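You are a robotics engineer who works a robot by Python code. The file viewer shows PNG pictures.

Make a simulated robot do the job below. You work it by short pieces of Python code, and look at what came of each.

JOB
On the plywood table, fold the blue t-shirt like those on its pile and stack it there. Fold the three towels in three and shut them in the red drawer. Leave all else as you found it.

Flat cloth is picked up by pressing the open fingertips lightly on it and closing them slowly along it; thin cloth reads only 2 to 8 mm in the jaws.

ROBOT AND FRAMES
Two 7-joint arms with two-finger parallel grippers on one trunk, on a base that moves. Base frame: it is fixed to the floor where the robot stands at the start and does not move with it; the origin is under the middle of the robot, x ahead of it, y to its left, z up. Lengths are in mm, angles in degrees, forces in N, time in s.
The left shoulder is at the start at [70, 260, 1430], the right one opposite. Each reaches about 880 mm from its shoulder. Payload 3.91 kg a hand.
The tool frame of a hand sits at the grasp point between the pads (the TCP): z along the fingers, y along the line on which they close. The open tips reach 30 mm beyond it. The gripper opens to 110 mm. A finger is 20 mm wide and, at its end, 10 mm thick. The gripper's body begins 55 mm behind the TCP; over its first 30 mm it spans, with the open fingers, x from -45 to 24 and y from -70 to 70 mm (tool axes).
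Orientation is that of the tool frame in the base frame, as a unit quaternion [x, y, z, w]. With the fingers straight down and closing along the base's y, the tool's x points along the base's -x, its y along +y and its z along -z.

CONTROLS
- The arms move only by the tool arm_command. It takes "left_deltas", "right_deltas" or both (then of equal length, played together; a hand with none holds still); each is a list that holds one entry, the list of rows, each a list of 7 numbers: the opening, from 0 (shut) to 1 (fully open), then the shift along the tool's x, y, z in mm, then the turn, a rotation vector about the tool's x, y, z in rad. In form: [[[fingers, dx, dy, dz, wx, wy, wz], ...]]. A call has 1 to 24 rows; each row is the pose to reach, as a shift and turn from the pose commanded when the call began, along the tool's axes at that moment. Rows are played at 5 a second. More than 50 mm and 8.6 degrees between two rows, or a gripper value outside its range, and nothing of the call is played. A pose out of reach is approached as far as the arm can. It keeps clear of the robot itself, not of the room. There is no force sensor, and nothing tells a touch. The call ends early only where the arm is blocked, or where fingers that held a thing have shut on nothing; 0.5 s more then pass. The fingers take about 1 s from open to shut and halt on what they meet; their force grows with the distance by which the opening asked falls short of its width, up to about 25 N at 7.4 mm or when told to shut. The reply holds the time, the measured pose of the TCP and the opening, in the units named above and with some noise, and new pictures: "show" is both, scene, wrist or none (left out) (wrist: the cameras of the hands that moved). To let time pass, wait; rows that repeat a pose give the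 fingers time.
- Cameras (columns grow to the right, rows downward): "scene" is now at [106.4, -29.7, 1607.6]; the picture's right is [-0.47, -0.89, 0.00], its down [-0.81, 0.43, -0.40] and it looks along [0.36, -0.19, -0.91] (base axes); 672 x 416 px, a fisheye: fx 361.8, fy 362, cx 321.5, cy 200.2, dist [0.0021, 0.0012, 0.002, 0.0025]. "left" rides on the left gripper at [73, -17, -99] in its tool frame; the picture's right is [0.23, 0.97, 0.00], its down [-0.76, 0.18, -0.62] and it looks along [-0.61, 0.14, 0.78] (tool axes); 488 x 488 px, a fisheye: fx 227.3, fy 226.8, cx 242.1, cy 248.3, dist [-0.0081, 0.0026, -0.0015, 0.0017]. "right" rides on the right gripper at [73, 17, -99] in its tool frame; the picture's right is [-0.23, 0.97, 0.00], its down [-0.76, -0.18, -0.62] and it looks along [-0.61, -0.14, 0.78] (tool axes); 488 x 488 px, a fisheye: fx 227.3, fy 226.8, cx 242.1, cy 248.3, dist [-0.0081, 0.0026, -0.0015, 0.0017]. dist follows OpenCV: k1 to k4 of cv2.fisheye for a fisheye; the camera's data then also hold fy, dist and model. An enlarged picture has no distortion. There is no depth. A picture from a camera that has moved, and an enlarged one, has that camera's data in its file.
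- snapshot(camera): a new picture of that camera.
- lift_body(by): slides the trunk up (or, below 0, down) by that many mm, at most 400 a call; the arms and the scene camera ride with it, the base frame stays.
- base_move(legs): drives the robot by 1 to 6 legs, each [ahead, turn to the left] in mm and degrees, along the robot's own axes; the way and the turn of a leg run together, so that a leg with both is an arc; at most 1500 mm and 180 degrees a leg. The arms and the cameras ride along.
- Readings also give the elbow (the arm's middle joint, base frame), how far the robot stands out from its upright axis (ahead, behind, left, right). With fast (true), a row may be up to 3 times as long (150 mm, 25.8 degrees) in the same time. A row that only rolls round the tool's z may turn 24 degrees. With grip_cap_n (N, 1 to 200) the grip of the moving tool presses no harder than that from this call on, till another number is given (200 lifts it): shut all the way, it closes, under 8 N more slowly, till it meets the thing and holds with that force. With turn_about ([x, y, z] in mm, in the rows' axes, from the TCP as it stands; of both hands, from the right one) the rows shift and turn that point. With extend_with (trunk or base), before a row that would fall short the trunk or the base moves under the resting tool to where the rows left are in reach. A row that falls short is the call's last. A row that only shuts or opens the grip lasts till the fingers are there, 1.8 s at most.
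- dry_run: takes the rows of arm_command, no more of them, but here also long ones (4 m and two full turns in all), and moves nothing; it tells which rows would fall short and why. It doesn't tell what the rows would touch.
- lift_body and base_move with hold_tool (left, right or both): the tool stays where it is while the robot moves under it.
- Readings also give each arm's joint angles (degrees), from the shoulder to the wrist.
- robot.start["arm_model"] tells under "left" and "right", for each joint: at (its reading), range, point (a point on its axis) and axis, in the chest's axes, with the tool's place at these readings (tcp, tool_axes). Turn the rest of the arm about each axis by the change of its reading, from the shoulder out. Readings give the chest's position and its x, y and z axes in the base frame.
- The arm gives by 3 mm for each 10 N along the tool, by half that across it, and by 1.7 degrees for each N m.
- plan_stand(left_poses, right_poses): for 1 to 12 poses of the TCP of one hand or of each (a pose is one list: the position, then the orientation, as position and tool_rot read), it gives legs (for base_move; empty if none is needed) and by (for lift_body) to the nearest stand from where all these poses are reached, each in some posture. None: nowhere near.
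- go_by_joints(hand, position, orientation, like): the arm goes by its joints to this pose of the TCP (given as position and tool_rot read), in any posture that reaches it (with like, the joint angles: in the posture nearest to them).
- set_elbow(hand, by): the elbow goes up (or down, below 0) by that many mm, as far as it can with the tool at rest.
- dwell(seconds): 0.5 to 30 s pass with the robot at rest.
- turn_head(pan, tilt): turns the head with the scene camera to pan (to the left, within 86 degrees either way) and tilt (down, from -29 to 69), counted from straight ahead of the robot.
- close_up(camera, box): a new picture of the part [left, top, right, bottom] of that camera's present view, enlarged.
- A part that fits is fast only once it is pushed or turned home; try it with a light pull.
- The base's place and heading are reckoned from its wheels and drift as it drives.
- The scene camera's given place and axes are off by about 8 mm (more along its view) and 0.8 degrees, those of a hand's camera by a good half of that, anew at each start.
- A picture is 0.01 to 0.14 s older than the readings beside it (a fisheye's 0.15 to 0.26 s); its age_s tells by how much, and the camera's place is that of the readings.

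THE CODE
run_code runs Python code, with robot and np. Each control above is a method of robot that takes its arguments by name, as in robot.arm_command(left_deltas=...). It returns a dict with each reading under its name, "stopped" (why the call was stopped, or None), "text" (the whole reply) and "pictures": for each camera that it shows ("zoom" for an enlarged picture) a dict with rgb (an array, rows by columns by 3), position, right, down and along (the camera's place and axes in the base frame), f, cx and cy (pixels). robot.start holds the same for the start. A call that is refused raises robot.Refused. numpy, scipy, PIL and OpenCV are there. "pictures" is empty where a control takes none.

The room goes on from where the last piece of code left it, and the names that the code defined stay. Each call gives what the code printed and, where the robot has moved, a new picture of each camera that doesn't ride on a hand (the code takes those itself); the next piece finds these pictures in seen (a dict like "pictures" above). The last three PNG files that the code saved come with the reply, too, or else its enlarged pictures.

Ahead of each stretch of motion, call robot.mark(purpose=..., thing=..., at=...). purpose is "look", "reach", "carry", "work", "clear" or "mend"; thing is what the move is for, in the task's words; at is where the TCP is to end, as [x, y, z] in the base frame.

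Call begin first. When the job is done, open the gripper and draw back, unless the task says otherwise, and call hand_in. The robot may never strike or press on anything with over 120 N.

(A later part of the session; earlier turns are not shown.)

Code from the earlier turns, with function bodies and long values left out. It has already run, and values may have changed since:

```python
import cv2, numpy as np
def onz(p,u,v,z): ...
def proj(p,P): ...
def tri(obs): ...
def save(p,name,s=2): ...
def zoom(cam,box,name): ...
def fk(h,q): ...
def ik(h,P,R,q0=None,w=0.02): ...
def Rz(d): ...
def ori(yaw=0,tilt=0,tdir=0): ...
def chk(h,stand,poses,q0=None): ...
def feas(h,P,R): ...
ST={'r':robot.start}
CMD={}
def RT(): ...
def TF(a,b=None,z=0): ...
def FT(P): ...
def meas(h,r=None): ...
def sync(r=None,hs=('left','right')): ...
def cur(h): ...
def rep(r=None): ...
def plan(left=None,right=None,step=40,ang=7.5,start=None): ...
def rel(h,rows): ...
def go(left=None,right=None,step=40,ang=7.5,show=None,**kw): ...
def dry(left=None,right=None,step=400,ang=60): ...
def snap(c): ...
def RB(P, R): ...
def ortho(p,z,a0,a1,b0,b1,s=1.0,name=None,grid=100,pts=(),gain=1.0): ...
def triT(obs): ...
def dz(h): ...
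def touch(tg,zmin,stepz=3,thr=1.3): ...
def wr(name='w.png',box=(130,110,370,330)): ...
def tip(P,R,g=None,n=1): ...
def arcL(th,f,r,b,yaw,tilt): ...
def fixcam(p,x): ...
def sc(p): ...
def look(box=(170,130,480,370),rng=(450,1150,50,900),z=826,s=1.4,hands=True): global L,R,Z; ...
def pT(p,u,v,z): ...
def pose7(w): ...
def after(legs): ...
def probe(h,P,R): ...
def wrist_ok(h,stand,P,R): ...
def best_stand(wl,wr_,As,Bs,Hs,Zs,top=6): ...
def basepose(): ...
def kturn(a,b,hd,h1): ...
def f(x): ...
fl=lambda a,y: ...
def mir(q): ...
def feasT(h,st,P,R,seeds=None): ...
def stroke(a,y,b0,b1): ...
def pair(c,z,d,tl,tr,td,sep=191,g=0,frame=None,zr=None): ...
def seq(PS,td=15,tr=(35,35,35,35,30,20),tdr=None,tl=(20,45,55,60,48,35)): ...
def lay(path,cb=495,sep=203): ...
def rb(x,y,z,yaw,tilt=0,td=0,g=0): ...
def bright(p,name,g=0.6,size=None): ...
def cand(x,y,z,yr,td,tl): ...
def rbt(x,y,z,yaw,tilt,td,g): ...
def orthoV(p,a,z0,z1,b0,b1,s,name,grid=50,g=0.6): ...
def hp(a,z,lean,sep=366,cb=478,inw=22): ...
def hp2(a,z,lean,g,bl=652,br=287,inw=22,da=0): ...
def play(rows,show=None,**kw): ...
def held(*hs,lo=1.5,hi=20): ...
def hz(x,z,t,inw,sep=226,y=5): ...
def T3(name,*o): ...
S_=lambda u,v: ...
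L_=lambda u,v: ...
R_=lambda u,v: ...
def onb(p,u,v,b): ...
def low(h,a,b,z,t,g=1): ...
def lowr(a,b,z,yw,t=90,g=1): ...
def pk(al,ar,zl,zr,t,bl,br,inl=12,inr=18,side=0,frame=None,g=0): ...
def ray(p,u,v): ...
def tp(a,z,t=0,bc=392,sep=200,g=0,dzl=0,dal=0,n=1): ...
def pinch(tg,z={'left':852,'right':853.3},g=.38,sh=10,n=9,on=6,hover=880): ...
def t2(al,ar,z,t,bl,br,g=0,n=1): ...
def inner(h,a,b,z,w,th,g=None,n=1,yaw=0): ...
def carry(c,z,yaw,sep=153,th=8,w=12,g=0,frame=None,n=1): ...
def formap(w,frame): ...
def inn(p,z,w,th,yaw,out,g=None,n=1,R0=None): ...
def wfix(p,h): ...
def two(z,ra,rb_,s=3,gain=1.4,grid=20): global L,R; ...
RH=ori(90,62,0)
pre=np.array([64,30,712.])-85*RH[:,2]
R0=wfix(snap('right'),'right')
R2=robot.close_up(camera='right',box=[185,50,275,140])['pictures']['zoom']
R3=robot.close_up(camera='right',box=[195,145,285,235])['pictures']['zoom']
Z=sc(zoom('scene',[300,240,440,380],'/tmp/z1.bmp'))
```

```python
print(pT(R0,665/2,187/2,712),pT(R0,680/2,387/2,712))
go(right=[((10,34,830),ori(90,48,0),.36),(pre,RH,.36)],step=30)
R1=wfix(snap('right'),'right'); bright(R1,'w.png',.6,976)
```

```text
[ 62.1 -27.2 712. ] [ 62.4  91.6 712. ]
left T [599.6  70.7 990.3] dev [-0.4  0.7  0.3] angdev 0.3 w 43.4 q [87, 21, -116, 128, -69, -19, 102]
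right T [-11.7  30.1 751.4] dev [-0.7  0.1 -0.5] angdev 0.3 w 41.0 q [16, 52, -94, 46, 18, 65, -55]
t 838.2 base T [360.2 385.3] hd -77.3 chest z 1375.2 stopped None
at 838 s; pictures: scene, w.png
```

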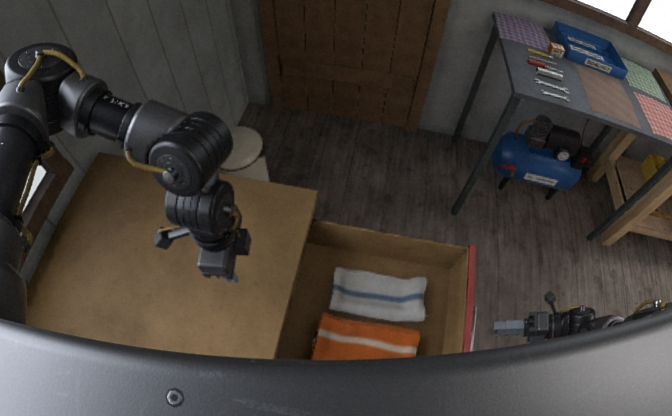

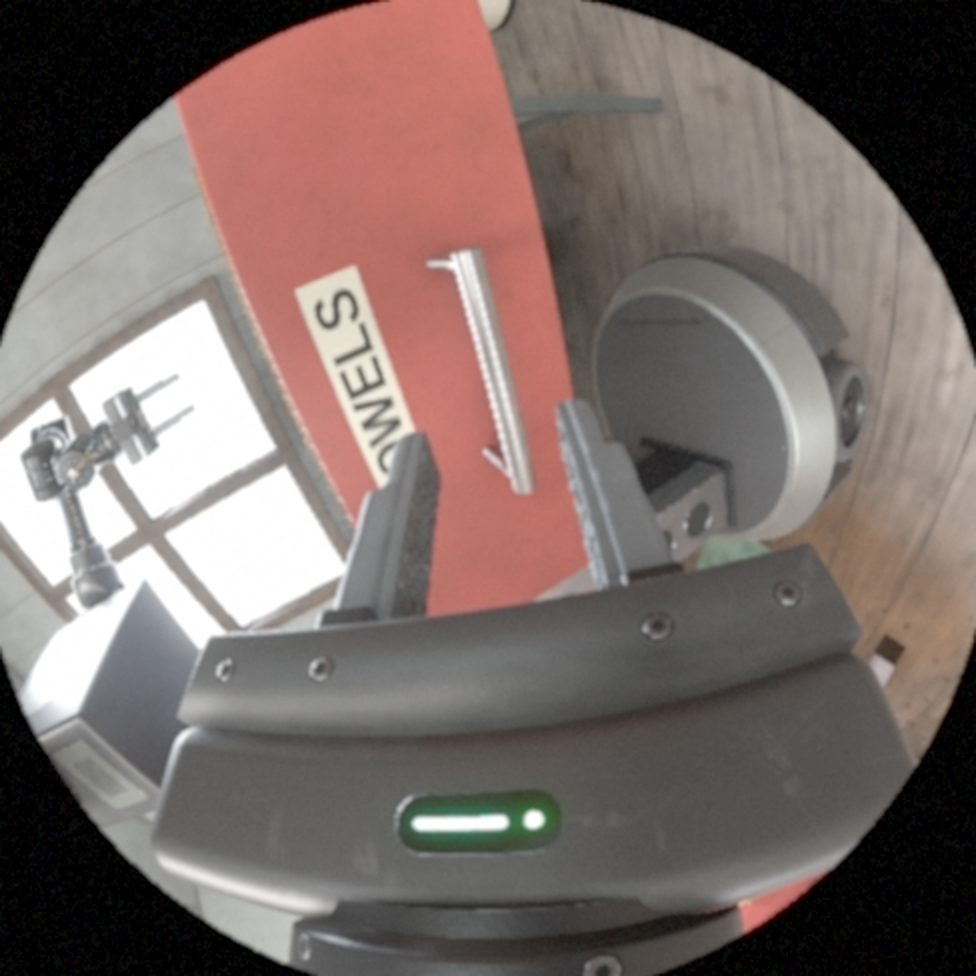

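```python
Pa,_=triT([(R0,665/2,187/2),(R1,466/2,252/2)]); Pb,_=triT([(R0,680/2,387/2),(R1,523/2,492/2)]); print(Pa,Pb)
BAR=(Pa+Pb)/2; BAR[2]=(BAR[2]+710)/2; HG2=BAR-15*RH[:,2]; print(HG2)
assert abs(BAR[0]-62)<6 and abs(BAR[2]-710)<6
robot.mark(purpose='reach',thing='red drawer',at=TF(HG2).tolist())
go(right=[(HG2,RH,.33),(HG2,RH,0)],step=25)
if held('right',lo=8,hi=16):
    Pm=FT(meas('right')[0]); HG2[2]=Pm[2]
    robot.mark(purpose='work',thing='red drawer',at=TF(HG2+[426,3,0]).tolist())
    go(right=[(HG2+[20,0,0],RH,0,2),(HG2+[385,3,0],RH,0),(HG2+[405,3,0],RH,0,2)],step=25)
Z=sc(zoom('scene',[260,200,400,340],'/tmp/z1.bmp')); bright(Z,'z.png',.6)
```

```text
[ 62.6 -27.2 708.8] [ 62.3  93.1 710.4]
[ 49.2  33.  716.9]
left T [599.9  70.6 990.2] dev [-0.1  0.6  0.2] angdev 0.3 w 43.4 q [87, 21, -116, 128, -69, -19, 102]
right T [ 49.1  32.7 716.9] dev [-0.  -0.3  0. ] angdev 0.3 w 11.8 q [16, 46, -95, 44, 17, 60, -56]
t 839.8 base T [360.2 385.2] hd -77.3 chest z 1375.2 stopped None
left T [599.8  70.5 990.3] dev [-0.2  0.5  0.3] angdev 0.3 w 43.4 q [87, 21, -116, 128, -69, -19, 102]
right T [451.4  34.  717.5] dev [-2.7 -2.   0.6] angdev 0.3 w 11.5 q [28, 16, -100, 58, 8, 17, -55]
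t 844.1 base T [360.2 385.2] hd -77.3 chest z 1374.8 stopped None
at 844 s; pictures: scene, z.png
```

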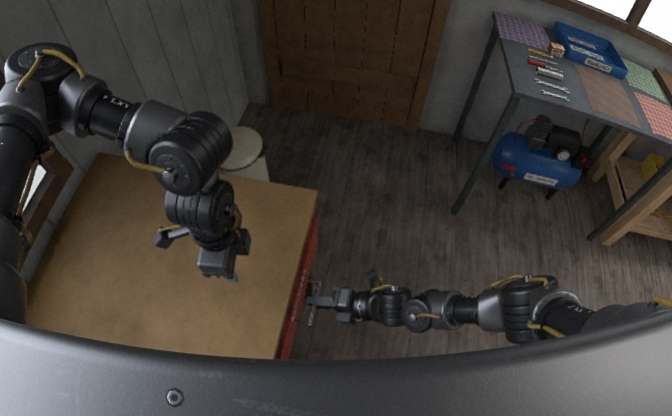

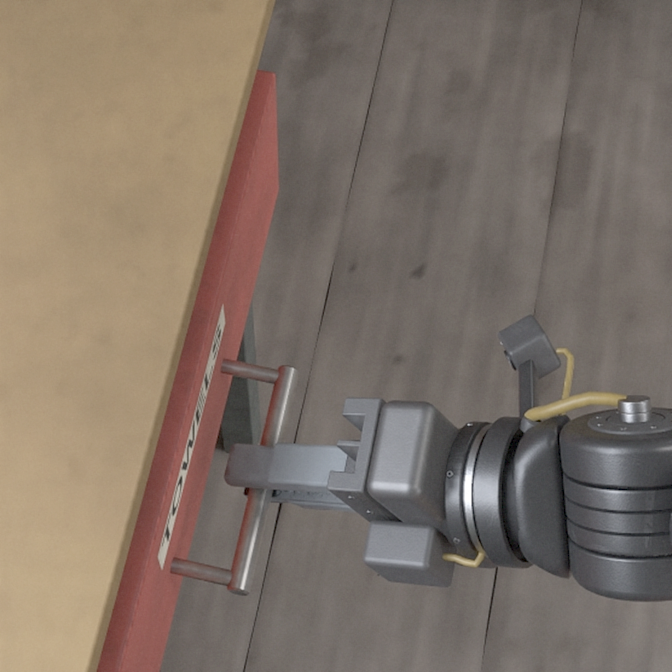

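```python
for d in (420,428,434,440):
    P=HG2+[d,1.5,0]
    rows=plan(right=[(P,RH,0)],step=8)
    r=robot.arm_command(right_deltas=rel('right',rows['right'])); ST['r']=r; CMD['right']=rows['right'][-1][:2]
    dv=FT(meas('right')[0])-P; print(d,dv,FT(meas('right')[0]),r['right_width'],r['stopped'])
    if dv[0]<-5.5 or r['stopped']: break
Pm=FT(meas('right')[0])
robot.mark(purpose='clear',thing='red drawer',at=TF(330,-20,900).tolist())
go(right=[(Pm+[1,0,0],RH,.34,2),(Pm-55*RH[:,2],RH,.4),((330,-20,900),ori(90,35,0),.8)],step=25)
Z=sc(zoom('scene',[250,200,400,350],'/tmp/z1.bmp')); bright(Z,'z.png',.6)
R1=wfix(snap('right'),'right'); bright(R1,'w.png',.6,976)
```

```text
420 [-1.9 -0.5  0.6] [467.3  34.  717.5] 11.5 None
428 [-7.8 -0.5  0.6] [469.4  34.  717.5] 11.8 None
left T [599.8  70.5 990.2] dev [-0.2  0.5  0.2] angdev 0.3 w 43.4 q [87, 21, -116, 128, -69, -19, 102]
right T [329.9 -20.6 900.2] dev [-0.1 -0.6  0.2] angdev 0.3 w 87.8 q [57, 42, -104, 113, -27, -23, -30]
t 849.2 base T [360.2 385.2] hd -77.3 chest z 1374.7 stopped None
at 849 s; pictures: scene, z.png, w.png
```

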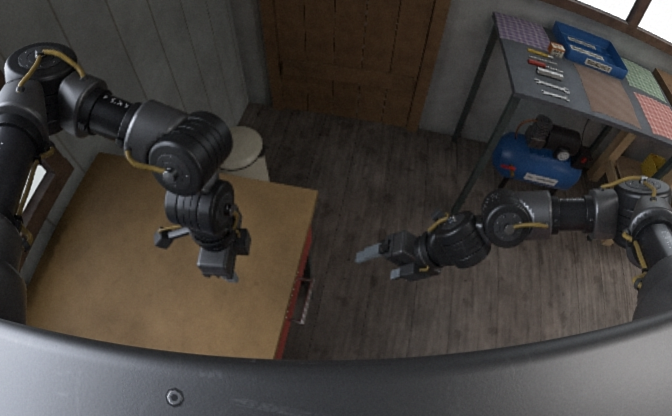

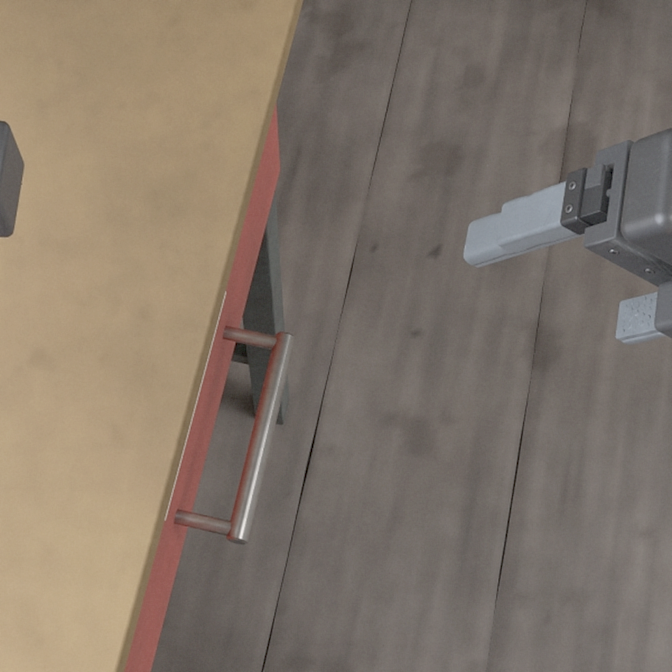

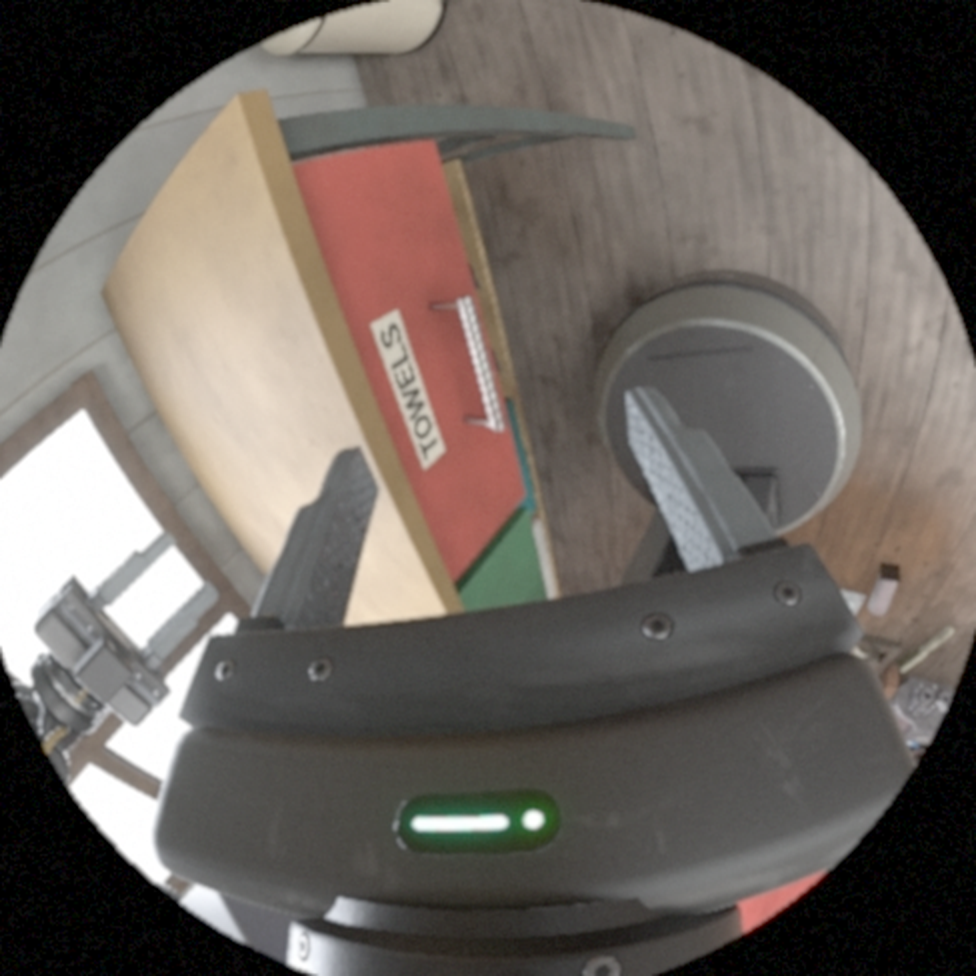

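```python
T3('bar far',(Z,284,334),(R1,464/2,299/2)); T3('bar near',(Z,238,541),(R1,496/2,429/2)); T3('post far',(Z,225,331),(R1,432/2,306/2)); T3('post near',(Z,176,518),(R1,467/2,421/2))
S=sc(snap('scene')); T3('table corner',(S,318,190),(R1,240/2,93/2))
R2=robot.close_up(camera='right',box=[205,225,295,315])['pictures']['zoom']; bright(R2,'w.png',.6,976)
```

```text
bar far [487.6 -22.7 708.4] [0.8 0.8]
bar near [486.1  96.2 710.7] [2.5 2.5]
post far [522.6 -18.  707.6] [1.8 1.8]
post near [521.2  92.7 708.8] [0.6 0.6]
table corner [ 516.6 -215.3  816.8] [1.6 1.6]
at 849 s; pictures: w.png
```

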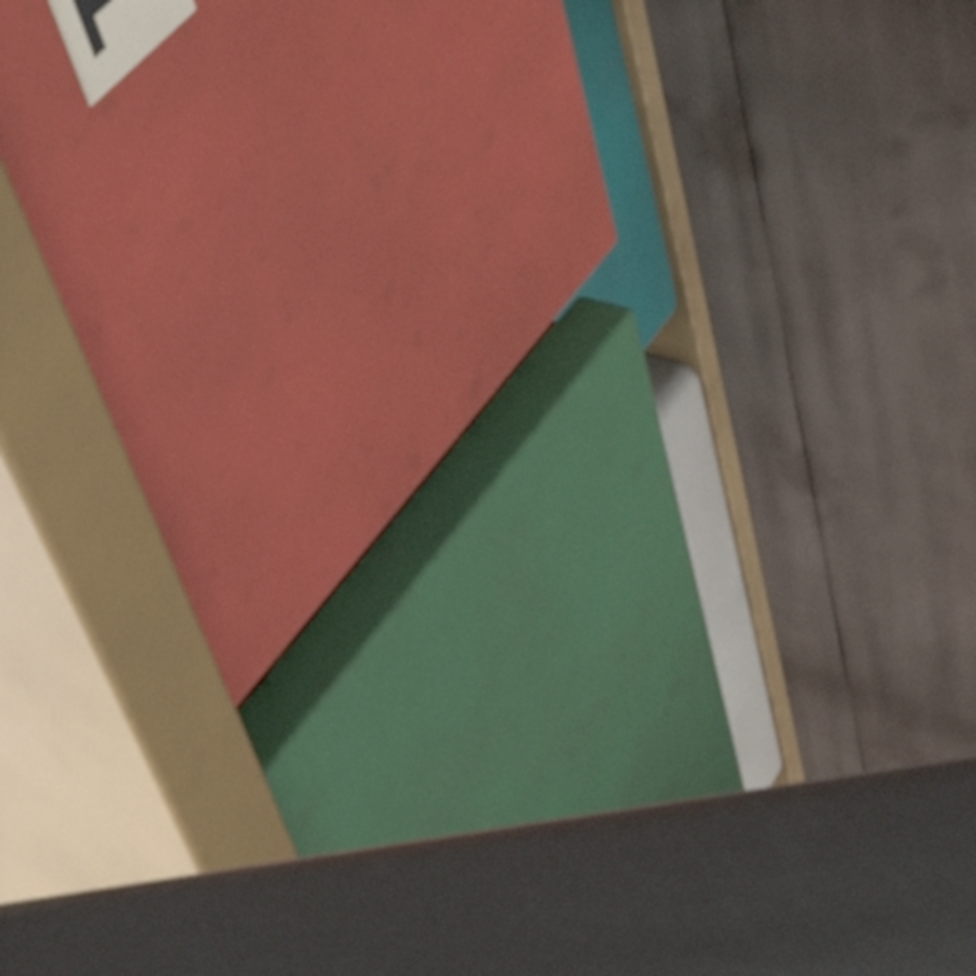

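Request:
hand_in()

```text
Handed in.
```

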